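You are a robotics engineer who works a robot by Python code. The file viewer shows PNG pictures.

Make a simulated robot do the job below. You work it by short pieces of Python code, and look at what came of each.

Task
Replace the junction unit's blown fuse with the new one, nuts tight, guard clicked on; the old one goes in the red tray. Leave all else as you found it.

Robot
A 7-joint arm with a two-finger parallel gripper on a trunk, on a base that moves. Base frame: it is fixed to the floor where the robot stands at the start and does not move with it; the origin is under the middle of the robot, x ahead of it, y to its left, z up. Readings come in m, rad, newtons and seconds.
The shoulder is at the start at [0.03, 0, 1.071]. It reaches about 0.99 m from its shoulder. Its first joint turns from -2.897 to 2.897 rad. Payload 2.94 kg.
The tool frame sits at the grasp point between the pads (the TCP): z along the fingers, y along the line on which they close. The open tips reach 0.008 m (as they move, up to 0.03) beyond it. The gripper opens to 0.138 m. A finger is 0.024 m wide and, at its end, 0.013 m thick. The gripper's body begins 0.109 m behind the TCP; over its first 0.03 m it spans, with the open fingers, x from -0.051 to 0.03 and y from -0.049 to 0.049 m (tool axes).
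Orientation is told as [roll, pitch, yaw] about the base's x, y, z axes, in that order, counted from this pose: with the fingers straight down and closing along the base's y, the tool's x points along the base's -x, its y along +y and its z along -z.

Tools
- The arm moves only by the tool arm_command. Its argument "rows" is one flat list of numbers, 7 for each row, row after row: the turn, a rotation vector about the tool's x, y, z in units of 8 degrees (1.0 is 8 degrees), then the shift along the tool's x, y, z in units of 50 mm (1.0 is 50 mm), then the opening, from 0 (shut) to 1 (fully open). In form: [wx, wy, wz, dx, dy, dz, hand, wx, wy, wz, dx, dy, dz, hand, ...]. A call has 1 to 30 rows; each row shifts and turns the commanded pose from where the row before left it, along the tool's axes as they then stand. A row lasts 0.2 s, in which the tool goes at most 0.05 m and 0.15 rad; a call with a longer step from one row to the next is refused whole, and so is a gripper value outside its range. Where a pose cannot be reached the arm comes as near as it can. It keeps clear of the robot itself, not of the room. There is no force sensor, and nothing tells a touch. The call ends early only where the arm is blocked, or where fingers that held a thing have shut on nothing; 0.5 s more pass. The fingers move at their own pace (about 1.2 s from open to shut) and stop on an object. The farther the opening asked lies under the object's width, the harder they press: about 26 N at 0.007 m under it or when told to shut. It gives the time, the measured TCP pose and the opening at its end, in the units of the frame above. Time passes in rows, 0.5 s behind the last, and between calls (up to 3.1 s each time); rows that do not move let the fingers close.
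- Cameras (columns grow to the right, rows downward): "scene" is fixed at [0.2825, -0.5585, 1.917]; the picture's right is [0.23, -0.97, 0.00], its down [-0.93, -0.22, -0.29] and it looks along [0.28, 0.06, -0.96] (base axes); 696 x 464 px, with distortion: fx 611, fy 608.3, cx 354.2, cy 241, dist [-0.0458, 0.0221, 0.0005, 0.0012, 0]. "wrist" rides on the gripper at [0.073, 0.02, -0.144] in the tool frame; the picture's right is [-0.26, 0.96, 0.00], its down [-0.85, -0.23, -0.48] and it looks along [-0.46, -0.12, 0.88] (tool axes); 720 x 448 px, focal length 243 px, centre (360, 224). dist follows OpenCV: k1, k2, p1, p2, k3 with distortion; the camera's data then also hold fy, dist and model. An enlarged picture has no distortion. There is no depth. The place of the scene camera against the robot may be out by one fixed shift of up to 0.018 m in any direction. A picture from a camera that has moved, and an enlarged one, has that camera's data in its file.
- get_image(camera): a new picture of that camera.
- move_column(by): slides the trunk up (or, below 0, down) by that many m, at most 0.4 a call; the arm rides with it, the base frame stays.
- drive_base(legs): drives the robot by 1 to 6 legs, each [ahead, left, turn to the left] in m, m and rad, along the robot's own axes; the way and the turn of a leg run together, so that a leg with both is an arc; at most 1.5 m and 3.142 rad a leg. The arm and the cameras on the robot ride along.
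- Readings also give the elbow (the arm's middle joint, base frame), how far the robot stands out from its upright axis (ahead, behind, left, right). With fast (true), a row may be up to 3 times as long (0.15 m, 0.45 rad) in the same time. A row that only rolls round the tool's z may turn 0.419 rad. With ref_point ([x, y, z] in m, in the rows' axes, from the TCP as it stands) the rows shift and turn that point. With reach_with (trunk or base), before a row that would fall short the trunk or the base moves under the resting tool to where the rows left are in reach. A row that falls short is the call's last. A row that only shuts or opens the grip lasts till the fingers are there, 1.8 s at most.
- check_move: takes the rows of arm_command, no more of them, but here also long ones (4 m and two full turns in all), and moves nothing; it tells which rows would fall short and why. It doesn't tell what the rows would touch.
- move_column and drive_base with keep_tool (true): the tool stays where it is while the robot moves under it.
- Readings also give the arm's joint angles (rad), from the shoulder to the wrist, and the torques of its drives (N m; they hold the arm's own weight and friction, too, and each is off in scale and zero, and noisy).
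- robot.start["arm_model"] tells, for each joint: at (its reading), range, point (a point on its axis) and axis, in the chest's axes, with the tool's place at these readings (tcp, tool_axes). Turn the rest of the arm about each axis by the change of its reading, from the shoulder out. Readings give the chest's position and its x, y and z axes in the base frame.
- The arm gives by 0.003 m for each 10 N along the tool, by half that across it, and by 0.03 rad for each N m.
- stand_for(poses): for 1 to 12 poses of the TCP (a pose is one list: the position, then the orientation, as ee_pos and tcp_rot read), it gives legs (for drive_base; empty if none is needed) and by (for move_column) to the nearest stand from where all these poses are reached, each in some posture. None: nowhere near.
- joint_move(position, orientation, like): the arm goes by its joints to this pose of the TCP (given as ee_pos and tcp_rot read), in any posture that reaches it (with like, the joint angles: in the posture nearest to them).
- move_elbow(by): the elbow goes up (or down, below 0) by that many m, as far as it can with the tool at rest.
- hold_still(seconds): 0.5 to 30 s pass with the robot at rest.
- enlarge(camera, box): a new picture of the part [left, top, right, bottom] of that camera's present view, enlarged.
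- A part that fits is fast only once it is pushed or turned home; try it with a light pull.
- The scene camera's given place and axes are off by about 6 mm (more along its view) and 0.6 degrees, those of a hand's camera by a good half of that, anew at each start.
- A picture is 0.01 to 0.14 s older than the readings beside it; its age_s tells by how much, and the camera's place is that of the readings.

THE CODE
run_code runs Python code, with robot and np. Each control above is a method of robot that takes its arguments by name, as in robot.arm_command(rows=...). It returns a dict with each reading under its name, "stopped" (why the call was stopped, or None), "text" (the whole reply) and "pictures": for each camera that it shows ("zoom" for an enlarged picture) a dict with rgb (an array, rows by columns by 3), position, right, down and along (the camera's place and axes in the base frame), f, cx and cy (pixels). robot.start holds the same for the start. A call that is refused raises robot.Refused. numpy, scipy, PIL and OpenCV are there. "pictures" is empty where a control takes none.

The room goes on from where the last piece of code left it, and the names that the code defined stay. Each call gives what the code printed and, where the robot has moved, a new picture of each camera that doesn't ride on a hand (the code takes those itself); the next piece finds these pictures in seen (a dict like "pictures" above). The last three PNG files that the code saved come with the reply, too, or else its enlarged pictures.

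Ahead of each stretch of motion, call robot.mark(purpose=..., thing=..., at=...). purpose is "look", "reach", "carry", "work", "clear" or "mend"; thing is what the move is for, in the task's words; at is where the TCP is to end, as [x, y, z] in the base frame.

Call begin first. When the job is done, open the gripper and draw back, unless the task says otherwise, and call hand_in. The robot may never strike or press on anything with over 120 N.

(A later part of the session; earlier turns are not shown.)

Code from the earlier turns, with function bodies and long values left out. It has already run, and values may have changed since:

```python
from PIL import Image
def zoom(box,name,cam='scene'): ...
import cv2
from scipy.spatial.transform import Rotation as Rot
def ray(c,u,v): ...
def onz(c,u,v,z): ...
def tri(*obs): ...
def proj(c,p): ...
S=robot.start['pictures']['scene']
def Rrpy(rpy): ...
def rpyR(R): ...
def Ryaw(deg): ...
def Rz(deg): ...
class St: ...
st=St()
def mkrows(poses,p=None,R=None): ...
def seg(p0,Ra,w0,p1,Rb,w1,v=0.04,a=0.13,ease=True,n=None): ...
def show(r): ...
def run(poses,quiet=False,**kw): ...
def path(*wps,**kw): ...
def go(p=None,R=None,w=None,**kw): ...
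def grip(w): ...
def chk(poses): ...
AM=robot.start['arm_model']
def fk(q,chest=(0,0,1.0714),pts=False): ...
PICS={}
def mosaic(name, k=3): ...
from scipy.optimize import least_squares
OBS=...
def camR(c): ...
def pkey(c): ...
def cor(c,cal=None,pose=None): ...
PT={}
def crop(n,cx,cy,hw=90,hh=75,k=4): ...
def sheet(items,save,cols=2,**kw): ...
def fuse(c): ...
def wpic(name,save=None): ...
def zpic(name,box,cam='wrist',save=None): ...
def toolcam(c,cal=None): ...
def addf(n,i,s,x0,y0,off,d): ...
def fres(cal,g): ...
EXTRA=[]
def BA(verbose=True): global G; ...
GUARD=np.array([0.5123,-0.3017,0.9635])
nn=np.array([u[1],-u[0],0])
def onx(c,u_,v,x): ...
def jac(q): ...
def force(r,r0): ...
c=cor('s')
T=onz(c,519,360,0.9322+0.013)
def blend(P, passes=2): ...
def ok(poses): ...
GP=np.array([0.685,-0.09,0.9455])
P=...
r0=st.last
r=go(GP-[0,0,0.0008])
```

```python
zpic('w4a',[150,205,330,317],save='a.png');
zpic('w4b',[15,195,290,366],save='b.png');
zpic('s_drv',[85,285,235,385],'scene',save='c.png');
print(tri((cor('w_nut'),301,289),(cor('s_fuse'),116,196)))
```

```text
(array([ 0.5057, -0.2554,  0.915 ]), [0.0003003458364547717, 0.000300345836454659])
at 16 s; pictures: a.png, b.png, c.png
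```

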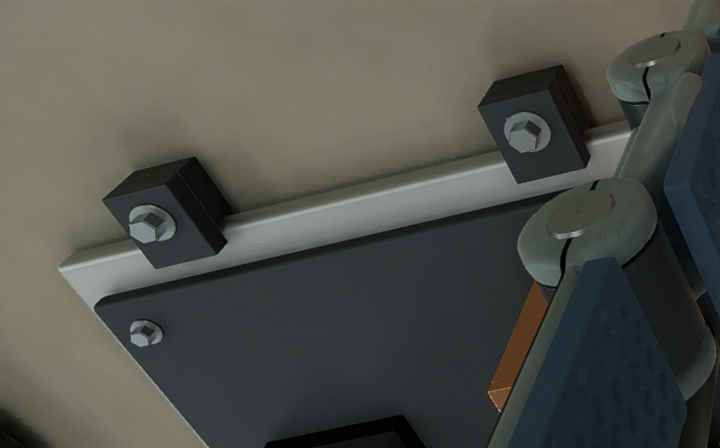

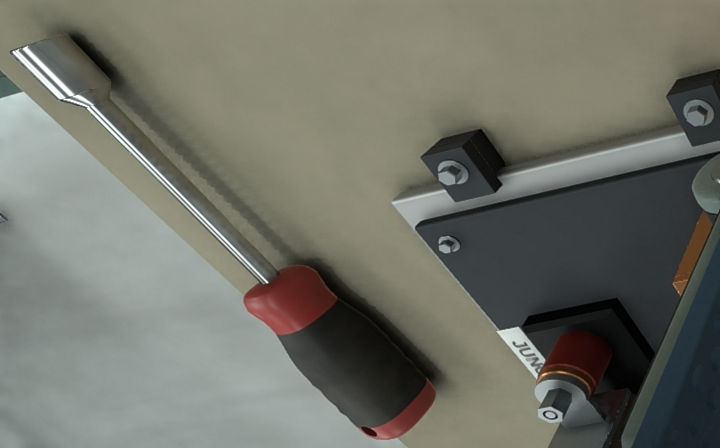

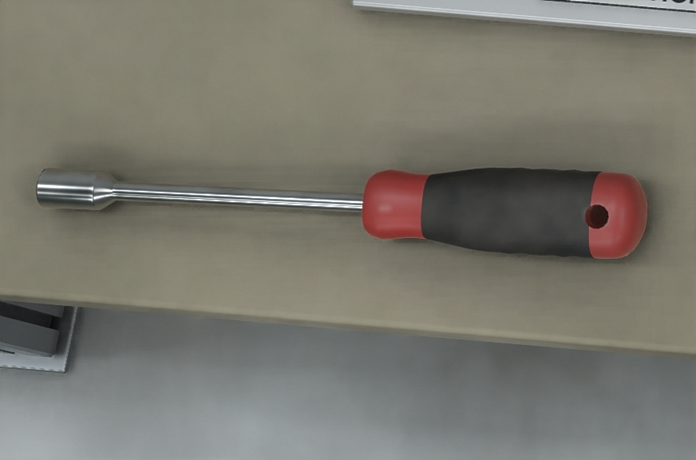

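```python
OBS['cornerL']['w4a']=(58,269); OBS['screwL']['w4a']=(140,339); OBS['clampL']['w4a']=(142,231); OBS['clampL2']['w4a']=(522,136)
OBS['hole']['w4b']=(368,431)
OBS['nutL']={'w_nut':(301,289),'s_fuse':(116,196)}
OBS['t1a']['g_shut']=(211,4);OBS['t1b']['g_shut']=(389,51);OBS['t1c']['g_shut']=(268,177)
OBS['fuseA']={'w_nut':(283,390),'s_fuse':(198,260)}
BA()
zn=PT['nutL'][2]
print('nutR',onz(cor('s_fuse'),507,229,zn),'dot',onz(cor('s_fuse'),307,206,PT['fuseA'][2]))
for uv in [(274,277),(302,271),(329,284),(328,303),(305,308),(274,296)]:
    d=onz(cor('w_nut'),*uv,zn)-PT['nutL']; print(np.linalg.norm(d),np.degrees(np.arctan2(d[1],d[0])))
T=onz(cor('w_nut'),302,271,zn)
for h in (0.008,0.009,0.01,0.011): print(h,proj(cor('w_nut'),T-[0,0,h]))
c=cor('s_drv')
for k,(a,b,z) in dict(tip=((38,168),(36,207),0.867),sock=((97,171),(95,210),0.867),shaft=((360,194),(360,209),0.871),collar=((385,170),(382,239),0.872),neck=((420,174),(417,238),0.872),belly=((505,168),(500,252),0.874),back=((600,171),(594,258),0.875),back2=((622,174),(617,258),0.875),butt=((648,217),(648,218),0.875)).items():
    A=onz(c,*a,z);B=onz(c,*b,z);print(k,(A+B)/2,np.linalg.norm(A-B))
print(tri((c,37,187.5),(cor('w_sock'),177,127)),tri((c,362,202),(cor('w4b'),269,280),(cor('m1'),1177,208),(cor('m2'),716,250)))
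```

```text
wrist [-0.0047  0.0012  0.0056 -0.002   0.0002 -0.0016] sd [0.0003 0.0005 0.0011 0.0015 0.0013 0.0007]
scene [-0.0012 -0.0126  0.0048 -0.0008  0.0012  0.0003] rms 0.8057175396150289
G [0.0011 0.0121 0.0336 0.0143 0.0133 0.0367 0.0077 0.0249 0.0294] frms 1.3572261450890208
cornerL [ 0.442  -0.1715  0.8665] [0.0004 0.0005 0.0012] [0.9, 0.9, 1.6, 0.3, 0.3]
cornerR [ 0.4822 -0.4467  0.8663] [0.0005 0.0006 0.0013] [0.1, 0.5, 1.3, 1.0]
screwL [ 0.4638 -0.1912  0.8766] [0.0004 0.0005 0.0012] [0.4, 0.7, 0.6, 1.2, 0.7]
screwR [ 0.4973 -0.4208  0.8765] [0.0005 0.0006 0.0013] [0.8, 0.4, 0.7, 0.2]
clampL [ 0.4836 -0.1538  0.8776] [0.0004 0.0005 0.0012] [1.0, 0.8, 0.7, 1.2, 0.8]
clampR [ 0.5273 -0.4508  0.8774] [0.0005 0.0006 0.0013] [0.8, 0.3, 0.7, 0.2]
clampL2 [ 0.5924 -0.1376  0.8772] [0.0004 0.0005 0.0013] [0.3, 0.8, 0.6, 0.5]
hole [ 0.3821 -0.2933  0.89  ] [0.0004 0.0004 0.0013] [0.5, 0.6, 0.5, 0.3, 1.0]
t1a [ 0.4907 -0.2424  0.9326] [0.0003 0.0004 0.0013] [0.6, 0.6, 1.4, 0.6]
t1b [ 0.5185 -0.2531  0.9326] [0.0003 0.0004 0.0013] [0.7, 1.1, 1.7, 0.6]
t1c [ 0.4951 -0.2712  0.9326] [0.0003 0.0004 0.0013] [0.3, 1.1, 0.9, 0.8]
t2a [ 0.5299 -0.3327  0.9326] [0.0005 0.0006 0.0014] [0.3, 0.5]
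t2b [ 0.5068 -0.3497  0.9324] [0.0005 0.0006 0.0014] [0.6, 1.0]
t2c [ 0.5338 -0.3605  0.9326] [0.0005 0.0006 0.0013] [0.3, 0.5]
l1 [ 0.5792 -0.2014  0.9289] [0.0006 0.0005 0.0016] [0.9, 1.0, 0.9]
l2 [ 0.5903 -0.2001  0.9283] [0.0006 0.0005 0.0016] [0.3, 0.1, 0.3]
l3 [ 0.5955 -0.2342  0.9279] [0.0007 0.0005 0.0016] [0.4, 0.6, 0.6]
l4 [ 0.5843 -0.2353  0.9281] [0.0006 0.0005 0.0016] [0.9, 0.5, 0.6]
cornerFL [ 0.6379 -0.1417  0.8665] [0.0008 0.0007 0.0013] [0.5, 1.0]
nutL [ 0.506  -0.2555  0.9153] [0.0004 0.0006 0.0013] [0.1, 0.3]
fuseA [ 0.4947 -0.2797  0.9193] [0.0004 0.0006 0.0013] [0.1, 0.5]
[ 0.0002 -0.0001  0.0002 -0.0006 -0.0016  0.0003]
[-0.0005  0.      0.0003  0.0001  0.0004  0.    ]
[ 0.0004  0.     -0.0004  0.0001 -0.0006 -0.0004]
[-0.0004  0.0002 -0.0002  0.      0.0001  0.0001]
[ 0.0002 -0.0002  0.0001 -0.0004  0.0001  0.0005]
nutR [ 0.5191 -0.347   0.9153] dot [ 0.513  -0.3009  0.9193]
0.005470124430373009 131.77548373917708
0.00563756245796216 66.40073209194863
0.005862244720799629 8.149551795441024
0.005818418823858312 -53.77183106623838
0.005842708997139024 -104.81397088004647
0.006074575666241678 -166.52919211372404
0.008 [322.4172 231.9269]
0.009 [324.897  227.1812]
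0.01 [327.3612 222.4653]
0.011 [329.8101 217.7789]
tip [ 0.3465 -0.0764  0.867 ] 0.01491608821619487
sock [ 0.3505 -0.0987  0.867 ] 0.01490089809708061
shaft [ 0.369  -0.1992  0.871 ] 0.005707415656135062
collar [ 0.3699 -0.2086  0.872 ] 0.02613314974889893
neck [ 0.3723 -0.2217  0.872 ] 0.024225321693132826
belly [ 0.3779 -0.2536  0.874 ] 0.031692031349932405
back [ 0.3843 -0.2891  0.875 ] 0.032759324627098935
back2 [ 0.3856 -0.2976  0.875 ] 0.031620125331628904
butt [ 0.3875 -0.3082  0.875 ] 0.00037698972677343553
(array([ 0.3473, -0.0791,  0.868 ]), [0.00228284852924382, 0.0022828485292439122]) (array([ 0.3689, -0.2028,  0.8735]), [0.0017815108928195182, 0.00124189759153257, 0.0006316743185954925, 0.0008014007016289142])
at 16 s; pictures: none, as the robot has not moved
```

```python
LIM=np.array(AM['range'])
def ik(p,R,q0,chest=(-0.0008,-0.0002,1.0714)):
    def f(q):
        a,A=fk(q,chest); return np.r_[(a-p)*100,Rot.from_matrix(A@R.T).as_rotvec()*30,(q-q0)*0.05]
    s=least_squares(f,np.clip(q0,LIM[:,0]+.031,LIM[:,1]-.031),bounds=(LIM[:,0]+.03,LIM[:,1]-.03)); return s.x,np.linalg.norm(s.fun[:6])
# driver axis from silhouettes
def unit(v): v=np.array(v,float); return v/np.linalg.norm(v)
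for n,a,b in [('m1',(1135,273),(1193,283)),('m1',(1097,436),(1167,450)),('m2',(719,331),(782,312)),('m2',(785,502),(864,475))]:
    print(n,[onz(cor(n),*((np.array(a)+b)/2),z) for z in (0.874,0.877)])
DT=np.array([0.3470,-0.0780,0.8675]); DB=np.array([0.3872,-0.3085,0.8780]); da=unit(DT-DB); DL=np.linalg.norm(DT-DB); print(da,DL)
def drv_grasp(th,s=0.042):
    y=unit(np.cross(da,[0,0,1])); up=np.cross(y,da)
    z=np.cos(np.radians(th))*da-np.sin(np.radians(th))*up; x=np.cross(y,z); R=np.c_[x,y,z]
    t=np.radians(th); h=0.0130
    cen=np.array([-0.012+h/np.cos(t)/2,0,0.029-h/np.sin(t)/2])
    return DB+da*s-R@cen,R
for th in (30,35,40):
    p,R=drv_grasp(th); print(th,p,rpyR(R),'corner z',(p+R@[-0.012,0,0.0296])[2])
    P=path((GP+[0,0,0.06],None,None),([0.51,-0.27,1.0],Ryaw(-81),0.05),(p+[0,0,0.05],R,0.06),(p,R,0.06),ease=False)
    print(ok(P),ik(p,R,np.array([0.3,0.87,-1.1,1.37,0.77,1.35,0.39])))
```

```text
m1 [array([ 0.3734, -0.2273,  0.874 ]), array([ 0.3731, -0.2274,  0.877 ])]
m1 [array([ 0.3852, -0.2921,  0.874 ]), array([ 0.3848, -0.2916,  0.877 ])]
m2 [array([ 0.3732, -0.2274,  0.874 ]), array([ 0.3745, -0.2274,  0.877 ])]
m2 [array([ 0.3836, -0.2922,  0.874 ]), array([ 0.3847, -0.2916,  0.877 ])]
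[-0.1716  0.9841 -0.0448] 0.23421473053589092
30 [ 0.3819 -0.2781  0.8885] [ 0.      1.0024 -1.3981] corner z 0.8624707106822428
True (array([ 0.6889,  1.1242, -0.4329,  1.1109,  0.6919,  1.9771,  0.2243]), np.float64(0.00037821516612741916))
35 [ 0.382  -0.2785  0.8901] [ 0.      0.9151 -1.3981] corner z 0.8625522275928036
True (array([ 0.5387,  1.1268, -0.694 ,  1.1867,  0.8199,  1.9771,  0.1104]), np.float64(0.00013854968014776267))
40 [ 0.382  -0.2785  0.8915] [-0.      0.8278 -1.3981] corner z 0.8626215293606861
True (array([ 0.4863,  1.0745, -0.7343,  1.2636,  0.8112,  1.8968,  0.0905]), np.float64(0.00010269836002353706))
at 16 s; pictures: scene
```

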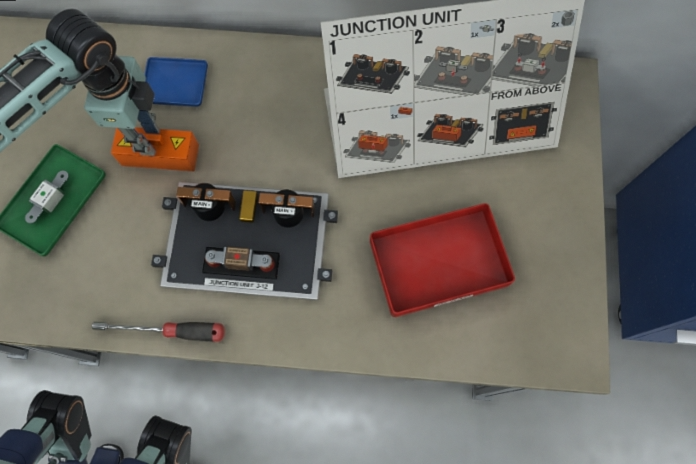

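```python
TH=32
DGp,DGR=drv_grasp(TH)
def slerp(A,B,t): return Rot.from_rotvec(Rot.from_matrix(B@A.T).as_rotvec()*t).as_matrix()@A
robot.mark(purpose='reach',thing='nut driver',at=DGp.tolist())
P=blend(path((GP+[0,0,0.05],None,None,dict(v=0.017)),([0.51,-0.26,0.99],slerp(st.R,DGR,0.15),0.06,dict(v=0.035)),ease=False),1)
run(P); mosaic('m5')
c=cor('m5_lo') if PICS['m5_lo'].get('fused') else None
uv=proj(cor('m5_lo'),[0.5125,-0.301,0.915]); print(uv)
zpic('w5',[uv[0]-110,uv[1]-75,uv[0]+110,uv[1]+62],save='a.png')
for k,p in (('L',[0.506,-0.2555,0.912]),('R',[0.5191,-0.347,0.912])):
    uv=proj(cor('m5_lo'),p); zpic('w5'+k,[uv[0]-60,uv[1]-37,uv[0]+60,uv[1]+37])
run(path((DGp+[0,0,0.045],DGR,0.06),a=0.11))
mosaic('m6'); Image.fromarray(PICS['m6_lo']['rgb']).save('b.png')
Image.fromarray(np.hstack([PICS['w5L']['rgb'],PICS['w5R']['rgb']])).save('c.png')
```

```text
t 18.5 pos [0.5081, -0.2605, 0.9903] rot [0.004, 0.146, -1.425] w 0.0596 | err mm [-1.9 -0.5  0.3] deg [ 0.1  -0.32 -0.21] stop None
   q [-0.04, 0.824, -1.056, 1.339, 0.773, 1.504, 0.415] tau [0.11, -17.15, -5.92, -6.69, 0.15, 0.29, 0.04]
[376.1738 232.6761]
t 20.8 pos [0.3807, -0.2769, 0.9333] rot [0.001, 0.971, -1.4] w 0.0596 | err mm [-1.2  1.4 -0.9] deg [ 0.21  0.   -0.15] stop None
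   q [0.661, 1.028, -0.471, 1.15, 0.682, 2.011, 0.236] tau [-0.52, -21.45, -2.72, -5.68, 0.28, 1.38, -0.02]
at 21 s; pictures: scene, a.png, b.png, c.png
```

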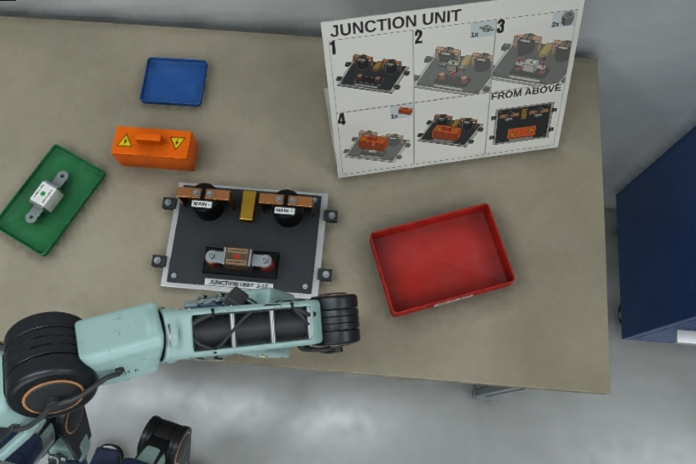

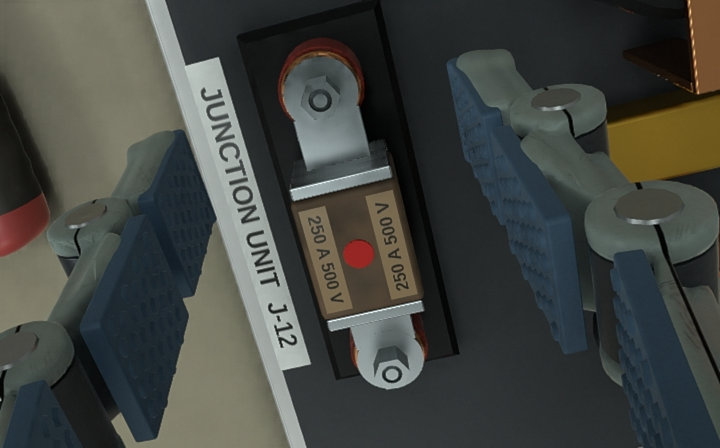

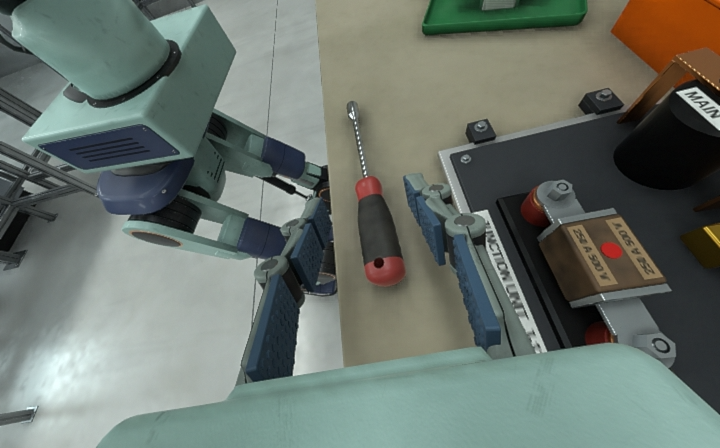

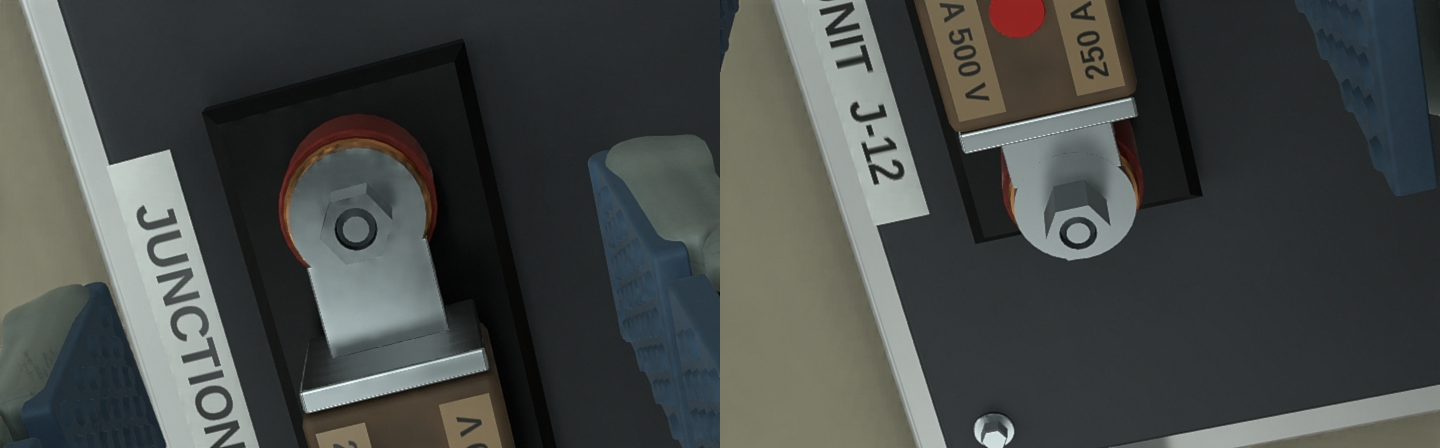

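```python
zpic('w6a',[430,85,640,216],save='a.png'); zpic('w6b',[500,235,710,366],save='b.png'); zpic('w6c',[215,95,535,294],save='c.png');
```

```text
at 21 s; pictures: a.png, b.png, c.png
```

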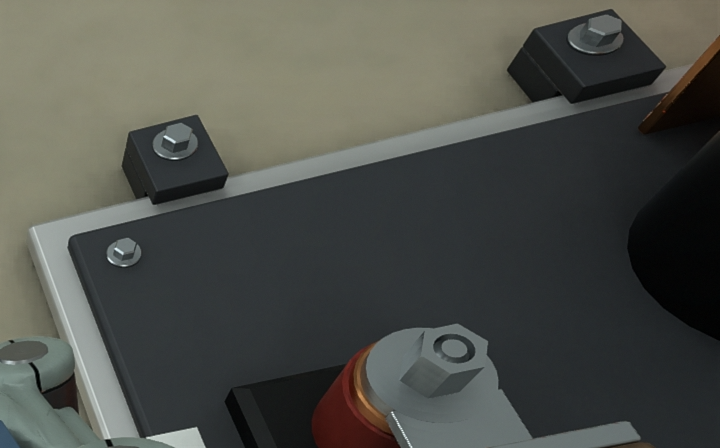

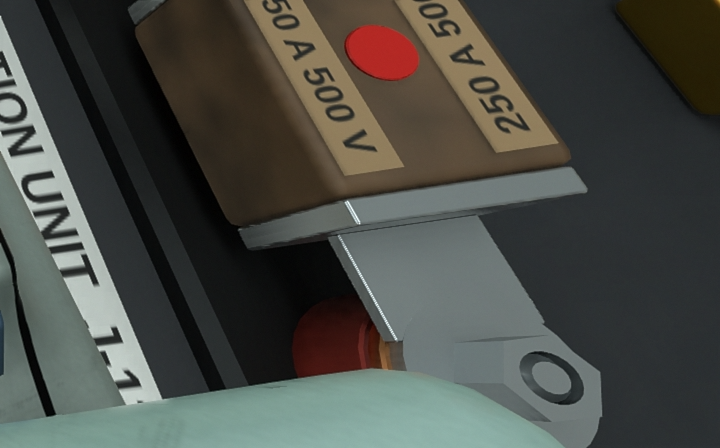

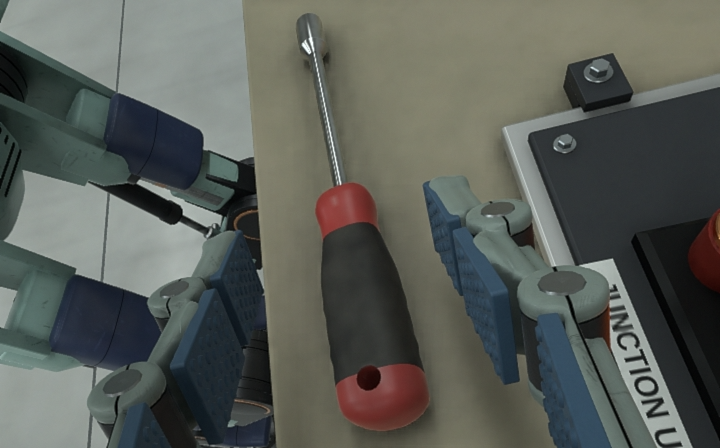

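```python
for n in ('m3','m4','m5','m6'): print(n,PICS[n].get('fused'))
OBS['cornerL']['w6a']=(30,227); OBS['screwL']['w6a']=(126,245); OBS['clampL']['w6a']=(178,132); OBS['clampL2']['w6a']=(605,23); OBS['hole']['w6c']=(369,378)
OBS['nutL'].update(w5L=(355.5,229),w6a=(454,349)); OBS['nutR']={'s_fuse':(507,229),'w5R':(358,233),'w6b':(552,378)}
OBS['screwR']['w5R']=(274,438); OBS['dot']={'s_fuse':(307,206),'w5':(359,254),'w6b':(382,53)}
OBS['fuseA']['w5L']=(299,393)
EXTRA.append(lambda D:[(D['nutL'][2]-D['nutR'][2])/0.0002])
BA()
for n in ('w5L',):
    for uv in [(333,200),(367,195),(393,221),(380,257),(343,263),(320,234)]:
        d=onz(cor(n),*uv,PT['nutL'][2])-onz(cor(n),355.5,229,PT['nutL'][2]); print('L',np.linalg.norm(d),np.degrees(np.arctan2(d[1],d[0]))%60)
for uv in [(325,237),(337,209),(369,203),(390,226)]:
    d=onz(cor('w5R'),*uv,PT['nutR'][2])-onz(cor('w5R'),358,233,PT['nutR'][2]); print('R',np.linalg.norm(d),np.degrees(np.arctan2(d[1],d[0]))%60)
print([proj(cor('w6c'),DB+da*s) for s in (0,0.018,0.108,DL)])
```

```text
m3 True
m4 True
m5 True
m6 True
wrist [-0.0045  0.0011  0.0054 -0.0034 -0.0006 -0.0013] sd [0.0002 0.0004 0.0005 0.0013 0.0012 0.0007]
scene [ 0.0002 -0.0089  0.0048  0.0024  0.      0.0011] rms 0.792558354111327
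G [0.0011 0.0121 0.0335 0.0143 0.0133 0.0366 0.0073 0.0245 0.029 ] frms 1.384301852364437
cornerL [ 0.4419 -0.1716  0.8669] [0.0003 0.0004 0.0006] [1.2, 0.9, 1.5, 0.4, 0.3, 0.8]
cornerR [ 0.482  -0.4468  0.8669] [0.0005 0.0006 0.0007] [0.2, 0.6, 1.2, 1.0]
screwL [ 0.4638 -0.1913  0.8772] [0.0003 0.0004 0.0006] [0.6, 0.7, 0.8, 0.8, 0.7, 0.6]
screwR [ 0.497  -0.4208  0.8772] [0.0004 0.0005 0.0007] [0.8, 0.4, 0.6, 0.2, 0.1]
clampL [ 0.4836 -0.1539  0.8782] [0.0003 0.0004 0.0006] [1.2, 0.5, 0.7, 1.0, 0.3, 0.1]
clampR [ 0.527  -0.4509  0.8781] [0.0005 0.0006 0.0007] [0.8, 0.2, 0.5, 0.3]
clampL2 [ 0.5926 -0.1377  0.878 ] [0.0003 0.0004 0.0006] [1.6, 1.2, 0.2, 1.3, 1.3]
hole [ 0.382  -0.2934  0.8906] [0.0003 0.0004 0.0007] [0.6, 0.4, 0.6, 0.4, 1.0, 0.4]
t1a [ 0.4906 -0.2425  0.9328] [0.0003 0.0003 0.0007] [0.6, 0.5, 1.7, 0.6]
t1b [ 0.5184 -0.2532  0.9329] [0.0003 0.0003 0.0008] [0.7, 1.2, 1.8, 0.6]
t1c [ 0.4951 -0.2713  0.9329] [0.0003 0.0003 0.0007] [0.4, 1.1, 1.2, 0.8]
t2a [ 0.5297 -0.3329  0.9329] [0.0004 0.0005 0.0008] [0.3, 0.5]
t2b [ 0.5066 -0.35    0.9326] [0.0004 0.0006 0.0008] [0.7, 1.1]
t2c [ 0.5336 -0.3607  0.9328] [0.0004 0.0005 0.0008] [0.4, 0.6]
l1 [ 0.579  -0.2016  0.9295] [0.0006 0.0004 0.0012] [0.9, 1.0, 1.0]
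l2 [ 0.59   -0.2003  0.9289] [0.0006 0.0004 0.0012] [0.2, 0.1, 0.2]
l3 [ 0.5952 -0.2344  0.9285] [0.0006 0.0004 0.0011] [0.4, 0.5, 0.5]
l4 [ 0.5841 -0.2355  0.9286] [0.0006 0.0004 0.0012] [1.0, 0.4, 0.8]
cornerFL [ 0.6379 -0.1419  0.867 ] [0.0007 0.0006 0.0007] [0.5, 0.9]
nutL [ 0.5055 -0.256   0.9155] [0.0003 0.0003 0.0006] [0.6, 1.8, 0.6, 0.9]
fuseA [ 0.494  -0.2802  0.9196] [0.0003 0.0004 0.0006] [0.5, 1.8, 0.7]
nutR [ 0.5187 -0.3472  0.9155] [0.0003 0.0003 0.0006] [0.4, 0.2, 0.1]
dot [ 0.5122 -0.3017  0.9211] [0.0003 0.0003 0.0007] [0.9, 0.3, 0.2]
[ 0.0001  0.      0.0002 -0.0001 -0.0012  0.0005]
[-0.0007  0.0002  0.0005  0.0009  0.     -0.    ]
[ 0.0002  0.0001 -0.0002 -0.0014  0.0009  0.001 ]
[ 0.0004  0.0001 -0.0003  0.0004 -0.0005 -0.0004]
[ 0.0002 -0.0002 -0.0001 -0.0001 -0.0001  0.0002]
[-0.0005  0.0002 -0.0002  0.      0.0001  0.0002]
[ 0.0002 -0.0004  0.     -0.0003  0.      0.0002]
L 0.005677599947737077 1.1604983294174076
L 0.005567307835516245 5.181897000890331
L 0.005918619852845447 5.939580949722644
L 0.005824377027872686 4.538260963569556
L 0.005715032470615109 3.6993407807395755
L 0.005558831752201124 1.8708551128455895
R 0.005827847185763043 2.5742764986906366
R 0.006098117019422898 2.232319684557467
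R 0.006286932090641804 7.798202113638638
R 0.005736129587999698 8.830357413891587
[array([389.7047, 429.321 ]), array([380.0137, 380.9615]), array([342.2789, 192.6588]), array([307.9835,  21.5199])]
at 21 s; pictures: none, as the robot has not moved
```

```python
ZT=0.8606; NL=PT['nutL'].copy(); NR=PT['nutR'].copy()
DGp=DGp+[0.0003,0,0.0008]
robot.mark(purpose='reach',thing='nut driver',at=DGp.tolist())
r0=go(DGp,DGR,0.046,v=0.02)
zpic('d_open',[215,60,535,259],save='a.png')
r=run([(st.p,st.R,0.0)]); print(force(r,r0))
zpic('d_shut',[215,60,535,259],save='b.png');
```

```text
t 21.9 pos [0.3806, -0.2791, 0.8905] rot [-0.004, 0.967, -1.398] w 0.0456 | err mm [-1.6 -0.8  0.5] deg [-0.05  0.12  0.2 ] stop None
   q [0.717, 1.077, -0.36, 1.15, 0.628, 1.916, 0.25] tau [0.28, -21.85, -1.86, -5.68, 0.46, 1.39, 0.0]
t 22.7 pos [0.3808, -0.2791, 0.8908] rot [0.002, 0.966, -1.397] w 0.0338 | err mm [-1.4 -0.8  0.8] deg [-0.07 -0.08 -0.03] stop None
   q [0.717, 1.075, -0.36, 1.15, 0.628, 1.915, 0.25] tau [0.08, -20.97, -1.65, -5.7, 0.32, 1.44, 0.06]
[-0.5579  0.5607 -0.4552]
at 23 s; pictures: scene, a.png, b.png
```

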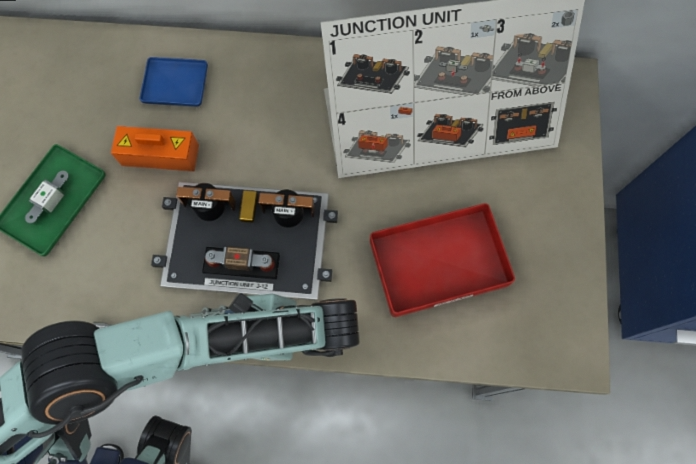

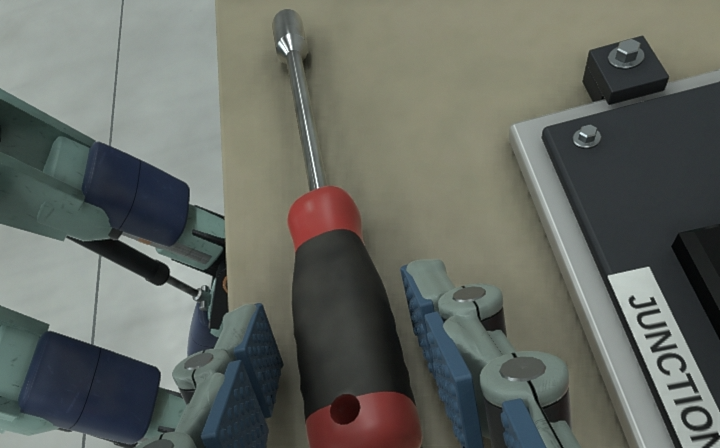

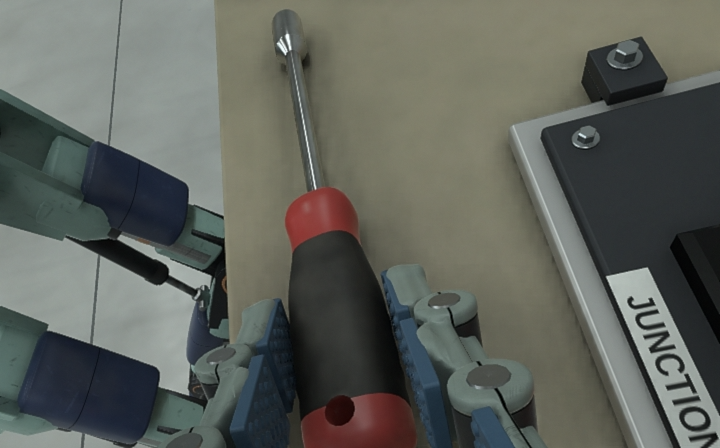

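```python
TIP=DGR.T@(DT+[0,0,0.0006]-np.array([0.3812,-0.2788,0.8905])); TIP[1]=0; DAX=DGR.T@da; print(TIP,DAX)
def Rwork(h):
    # driver axis DAX (tool frame) straight down; hand pointing to azimuth h
    y=unit(np.array([0,1.,0])-DAX*DAX[1]); A=np.c_[np.cross(y,DAX),y,DAX]
    hh=np.radians(h); Y=np.array([-np.sin(hh),np.cos(hh),0]); Z=np.array([0,0,-1.]); B=np.c_[np.cross(Y,Z),Y,Z]
    return B@A.T
def tippath(*wps,smooth=0,**kw):
    p,R=st.p+st.R@TIP,st.R; p0=p.copy(); out=[]
    for wp in wps:
        q=p if wp[0] is None else np.array(wp[0],float); Q=R if wp[1] is None else wp[1]; k=dict(kw)
        if len(wp)>2: k.update(wp[2])
        out+=seg(p,R,st.w,q,Q,st.w,**k); p,R=q,Q
    pts=np.array([p0]+[o[0] for o in out])
    for _ in range(smooth): pts[1:-1]=0.25*pts[:-2]+0.5*pts[1:-1]+0.25*pts[2:]
    return [(pts[i+1]-o[1]@TIP,o[1],o[2]) for i,o in enumerate(out)]
t0=st.p+st.R@TIP; H=-84
P1=tippath((t0+[0.005,-0.005,0.045],slerp(st.R,Rwork(H),0.05),dict(n=3)))
P2=tippath((t0+[0.005,-0.005,0.045],slerp(st.R,Rwork(H),0.05),dict(n=3)),(NL+[-0.02,0.02,0.05],slerp(st.R,Rwork(H),0.9)),(NL+[0,0,0.02],Rwork(H)),ease=False)
if ok(P2):
    robot.mark(purpose='carry',thing='nut driver',at=P2[-1][0].tolist())
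    run(P1); zpic('d_up',[215,60,535,259],save='a.png')
```

```text
[0.0971 0.     0.1804] [ 0.5299 -0.      0.848 ]
t 23.9 pos [0.3862, -0.2816, 0.951] rot [-0.006, 0.893, -1.405] w 0.0338 | err mm [-0.2 -0.5  0.6] deg [0.09 0.09 0.03] stop None
   q [0.691, 0.949, -0.38, 1.164, 0.606, 1.948, 0.3] tau [0.74, -20.95, -1.27, -6.36, 0.55, 1.8, 0.06]
at 24 s; pictures: scene, a.png
```

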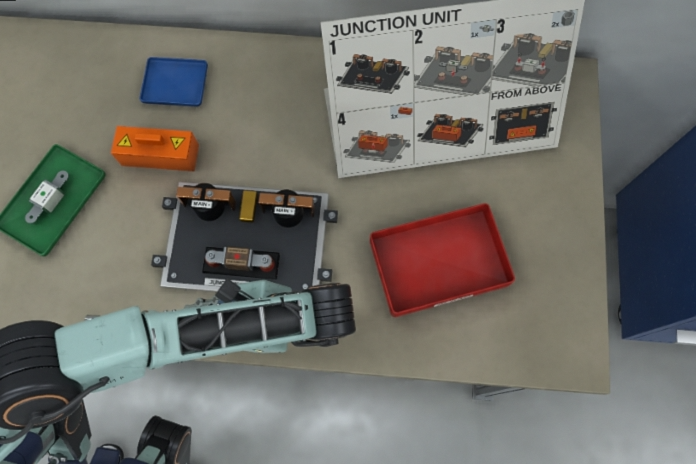

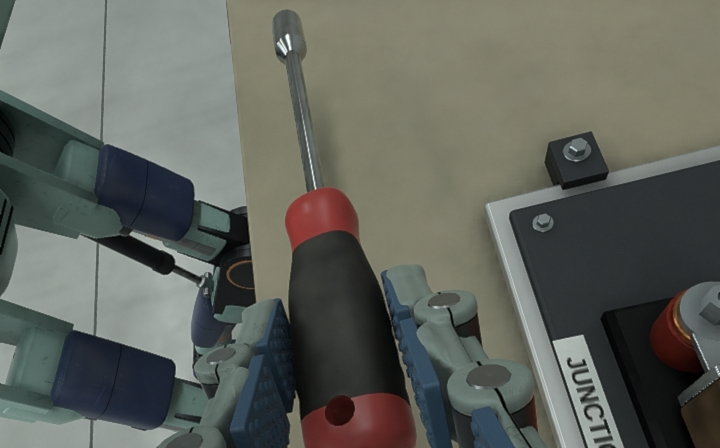

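```python
P2=tippath((NL+[-0.02,0.02,0.045],slerp(st.R,Rwork(H),0.9)),(NL+[0,0,0.015],Rwork(H),dict(n=3)),ease=False,smooth=1,a=0.12)
def view_sock(tag,N):
    tp=st.p+st.R@TIP
    uv=proj(toolcam('m6_lo'),TIP); zpic(tag+'w',[uv[0]-60,uv[1]-32,uv[0]+60,uv[1]+42],save='a.png')
    Sc=dict(S);Sc['cam']='scene'
    uv=proj(cor(Sc),(tp+N)/2); zpic(tag+'s',[uv[0]-45,uv[1]-34,uv[0]+45,uv[1]+26],'scene',save='b.png')
    print('pred tip w',proj(toolcam(tag+'w'),TIP),'nut w',proj(cor(tag+'w'),N),'tip s',proj(cor(tag+'s'),tp),'nut s',proj(cor(tag+'s'),N))
if ok(P2):
    robot.mark(purpose='carry',thing='nut driver',at=P2[-1][0].tolist())
    run(P2); view_sock('k1',NL); zpic('k1big',[100,165,260,285],'scene',save='c.png')
```

```text
t 27.3 pos [0.504, -0.2422, 1.1356] rot [0.002, -0.552, -1.468] w 0.0338 | err mm [-0.1  0.7  0.6] deg [ 0.38 -0.06 -0.05] stop None
   q [-0.286, 0.291, -0.63, 1.552, -0.367, 1.147, 1.281] tau [-0.24, -13.2, -1.85, -8.45, -0.94, -0.45, 0.11]
pred tip w [359.8557 194.0553] nut w [358.7335 169.2302] tip s [340.7579 250.8754] nut s [356.1337 268.9547]
at 27 s; pictures: scene, a.png, b.png, c.png
```

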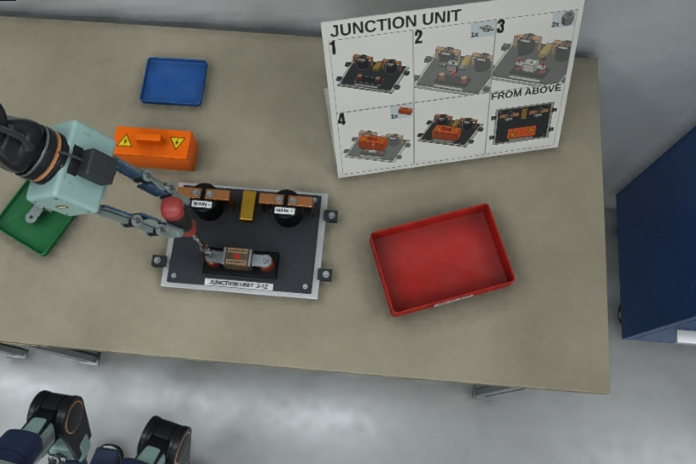

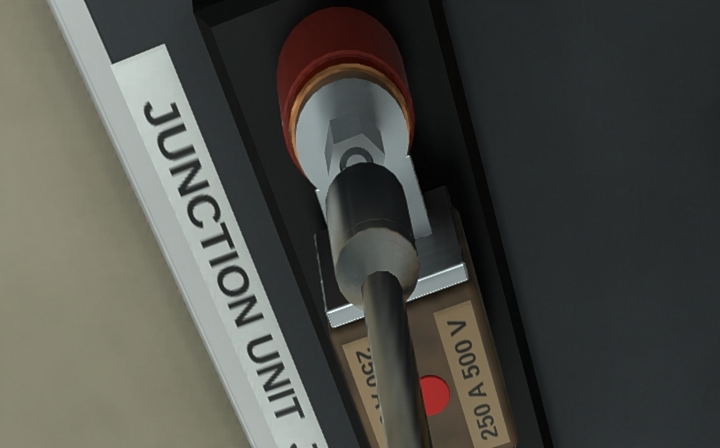

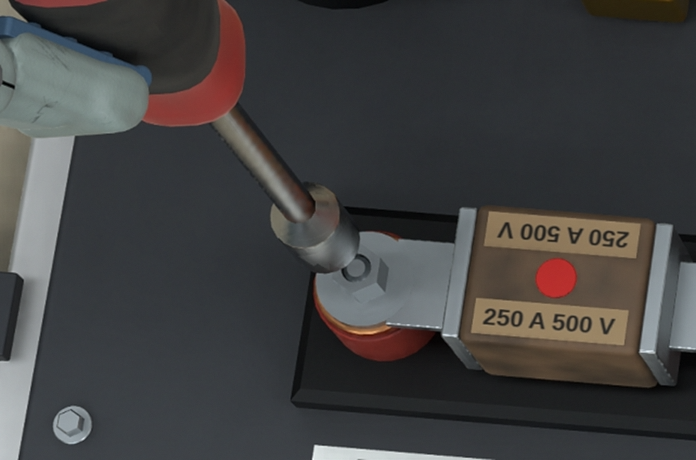

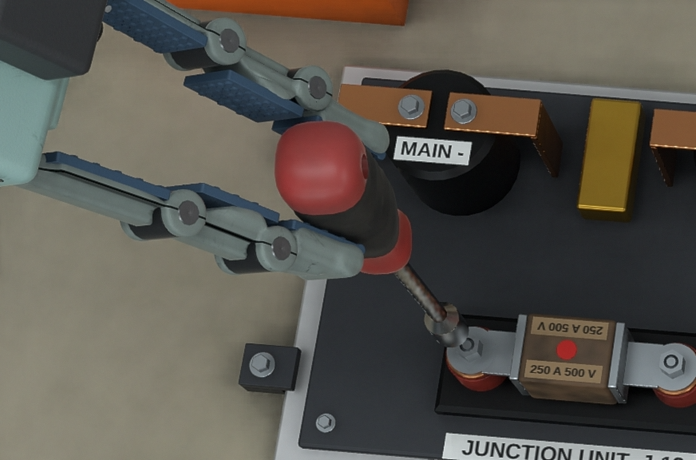

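```python
def anchor(n,P,uv):
    c=cor(n); o,d=ray(c,*uv); t=unit(np.array(P)-o); ax=np.cross(d,t); dR=Rot.from_rotvec(ax).as_matrix()
    for k in ('right','down','along'): c[k]=dR@c[k]
    return c
def circ(p,ax,r,n=48,ph=0):
    ax=unit(ax); a=unit(np.array([1.,0,0])-ax*ax[0]); b=np.cross(ax,a); t=np.radians(ph)+np.arange(n+1)*2*np.pi/n
    return [p+r*(np.cos(x)*a+np.sin(x)*b) for x in t]
def over(c,curves,cen,hw=100,hh=100,k=3.5,dots=True):
    x0,y0=int(max(0,cen[0]-hw)),int(max(0,cen[1]-hh)); im=np.zeros((2*hh,2*hw,3),np.uint8); s=c['rgb'][y0:y0+2*hh,x0:x0+2*hw]; im[:s.shape[0],:s.shape[1]]=s
    im=cv2.resize(np.clip(255*(im/255.)**0.7,0,255).astype(np.uint8),None,fx=k,fy=k,interpolation=cv2.INTER_CUBIC)
    cols=[(0,255,0),(255,255,0),(0,255,255),(255,0,255)]
    for i,cu in enumerate(curves):
        pts=np.array([(proj(c,p)-[x0,y0])*k for p in cu])
        if len(pts)>12 or len(pts)==1:
            for q in pts: cv2.circle(im,(int(q[0]),int(q[1])),1,cols[i%4],-1)
        else: cv2.polylines(im,[pts.astype(np.int32)],False,cols[i%4],1,cv2.LINE_AA)
    return im
EZ=np.array([0,0,1.])
cw=anchor('k1w',NL,(357,161)); cs=anchor('k1s',NL,(356,268))
tp,e=tri((cw,364,197),(cs,326,240)); sh,e2=tri((cw,377,265),(cs,305,214)); print(tp-NL,e,sh-NL,e2)
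print(proj(cw,PT['dot']),proj(cw,PT['fuseA']))
cu=[circ(tp,EZ,0.0075),circ(sh,EZ,0.0075),circ(NL,EZ,0.00577,6,8),circ(NL-[0,0,0.008],EZ,0.00577,6,8),[tp,tp+[0,0,0.12]]]
Image.fromarray(np.hstack([over(cw,cu,(365,205),115,115,3),over(cs,cu,(315,225),115,115,3)])).save('a.png')
```

```text
[0.0003 0.0028 0.0186] [0.00033588175814004635, 0.0003358817581401547] [0.0003 0.0022 0.04  ] [0.00024866831125050173, 0.0002486683112504492]
[429.6688 390.5848] [326.7675 307.494 ]
at 27 s; pictures: a.png
```

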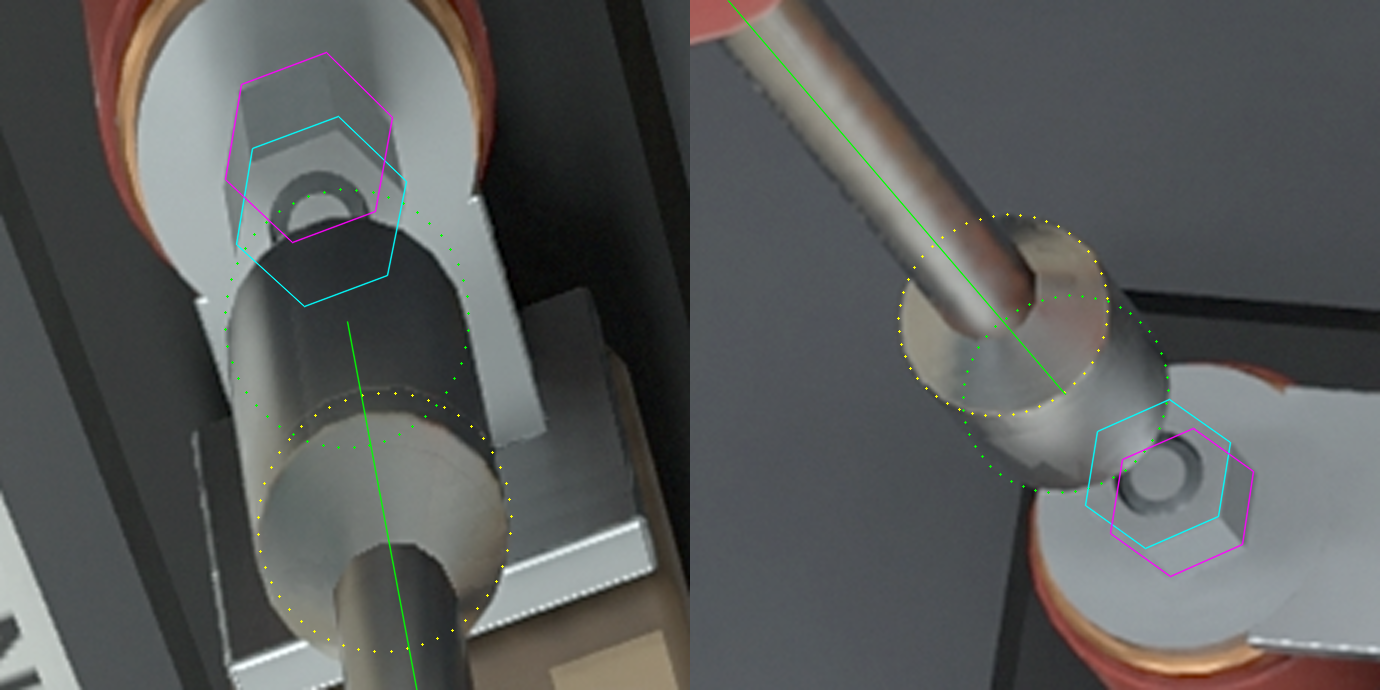

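```python
cw=anchor('k1w',NL,(356.7,165.3)); cs=anchor('k1s',NL,(356.3,268))
tp,e=tri((cw,365,205),(cs,326,240)); sh,e2=tri((cw,377,268),(cs,305,214)); print(tp-NL,e,sh-NL,e2)
cu=[circ(tp,EZ,0.0073),circ(sh,EZ,0.0073),circ(NL,EZ,0.00577,6,8),circ(NL-[0,0,0.008],EZ,0.00577,6,8),[tp,tp+[0,0,0.12]]]
Image.fromarray(np.hstack([over(cw,cu,(365,205),115,115,3),over(cs,cu,(315,225),115,115,3)])).save('c.png')
# tip in the tool frame from the anchored hand camera
tc=toolcam('k1w'); Rw=np.c_[cw['right'],cw['down'],cw['along']]; Rt=np.c_[tc['right'],tc['down'],tc['along']]
TIP2=tc['position']+Rt@Rw.T@(tp-cw['position']); print(TIP,TIP2,st.p+st.R@TIP2-tp)
TIP=TIP2
off=tp-(st.p+st.R@TIP)
robot.mark(purpose='reach',thing='left nut',at=(NL-st.R@TIP).tolist())
r0=run(tippath((NL+[0,0,0.0025]-0.5*off,Rwork(-82),dict(n=2))))
view_sock('k2',NL)
```

```text
[0.0003 0.0026 0.0194] [0.00017980884352036334, 0.00017980884352019225] [0.0004 0.0023 0.0399] [0.0002122227023256196, 0.00021222270232575964]
[0.0971 0.     0.1804] [0.0949 0.0007 0.1773] [ 0.0004 -0.0027 -0.0005]
t 28.2 pos [0.5026, -0.2446, 1.1185] rot [-0.001, -0.554, -1.434] w 0.0338 | err mm [-0.5 -0.4  0.2] deg [ 0.25  0.08 -0.19] stop None
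   q [-0.286, 0.283, -0.627, 1.609, -0.379, 1.084, 1.276] tau [0.49, -11.91, -1.82, -9.08, -0.79, -0.36, 0.04]
pred tip w [359.9755 193.7283] nut w [363.0452 188.215 ] tip s [350.7837 258.9693] nut s [347.0337 261.2547]
at 28 s; pictures: scene, c.png, a.png, b.png
```

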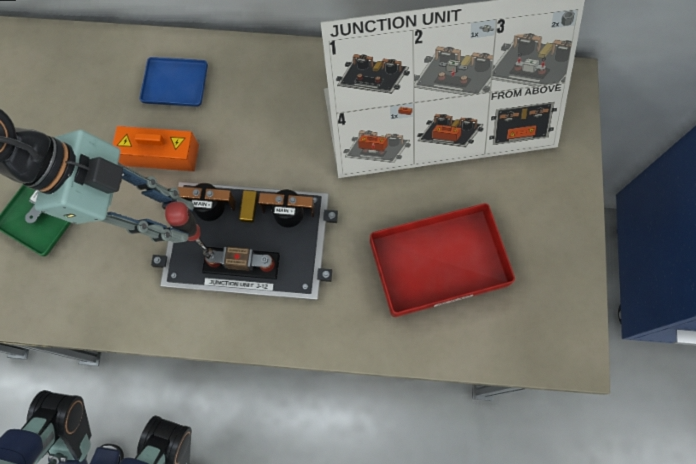

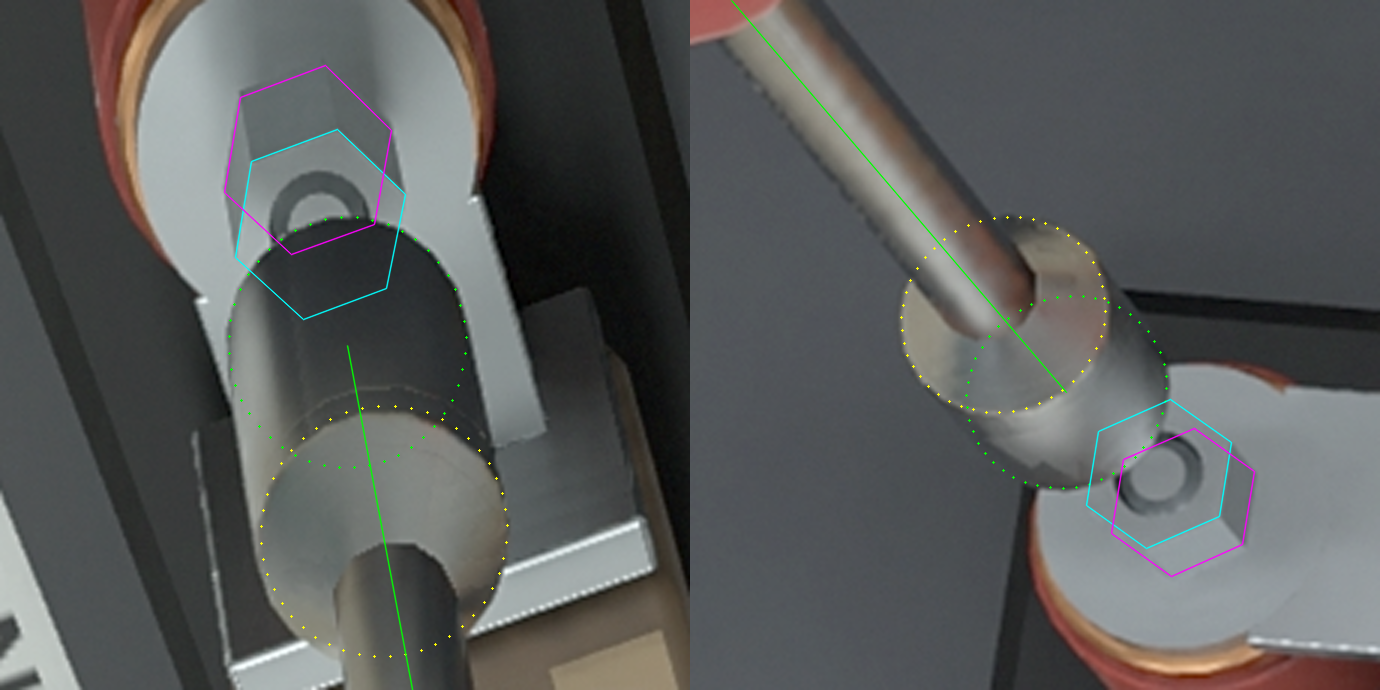

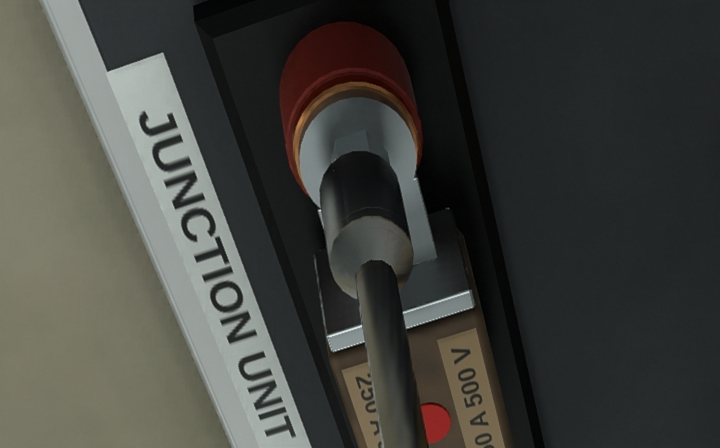

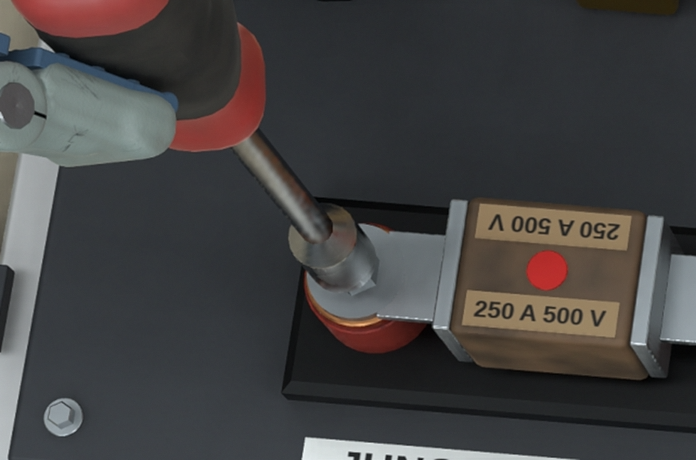

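```python
def gray(im): return cv2.cvtColor(im,cv2.COLOR_RGB2GRAY).astype(np.float32)
def match(a,b,uv,hw,hh=None,near=None,rad=60):
    hh=hh or hw; A=PICS[a]['rgb'] if isinstance(a,str) else a; B=PICS[b]['rgb'] if isinstance(b,str) else b
    x,y=int(uv[0]),int(uv[1]); T=A[y-hh:y+hh,x-hw:x+hw]; m=cv2.matchTemplate(B,T,cv2.TM_CCOEFF_NORMED)
    near=uv if near is None else near
    yy,xx=np.mgrid[:m.shape[0],:m.shape[1]]; mm=np.where(np.hypot(xx+hw-near[0],yy+hh-near[1])<rad,m,-1)
    j,i=np.unravel_index(mm.argmax(),m.shape)
    sub=lambda l,c,r:0.5*(l-r)/(l-2*c+r)
    dx=sub(*m[j,i-1:i+2]) if 0<i<m.shape[1]-1 else 0; dy=sub(*m[j-1:j+2,i]) if 0<j<m.shape[0]-1 else 0
    return np.array([i+hw+dx-x,j+hh+dy-y]),float(m[j,i])
d,q=match('k1w','k2w',(350,90),55,25); print(d,q)
REFP=onz(cw,350,90,NL[2]-0.010); cw2=anchor('k2w',REFP,np.array([350,90])+d)
d,q=match('k1s','k2s',(300,208),24); print(d,q)
cs2=anchor('k2s',NL,proj(cor('k2s'),NL)+[0.2,-0.95])
tp2,e=tri((cw2,*proj(toolcam('k2w'),TIP)),(cs2,*(np.array([326,240])+d))); print(tp2-NL,e)
cu=[circ(tp2,EZ,0.0073),circ(tp2+[0,0,0.0205],EZ,0.0073),circ(NL,EZ,0.00577,6,8),circ(NL-[0,0,0.0085],EZ,0.00577,6,8),[tp2,tp2+[0,0,0.12]]]
Image.fromarray(np.hstack([over(cw2,cu,(365,205),115,115,3),over(cs2,cu,(325,245),115,115,3)])).save('c.png')
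```

```text
[ 5.7527 17.7182] 0.9358894228935242
[17.2817 20.8065] 0.9396280646324158
[-0.0007  0.      0.0025] [0.00019128992048267484, 0.00019128992048273024]
at 28 s; pictures: c.png
```

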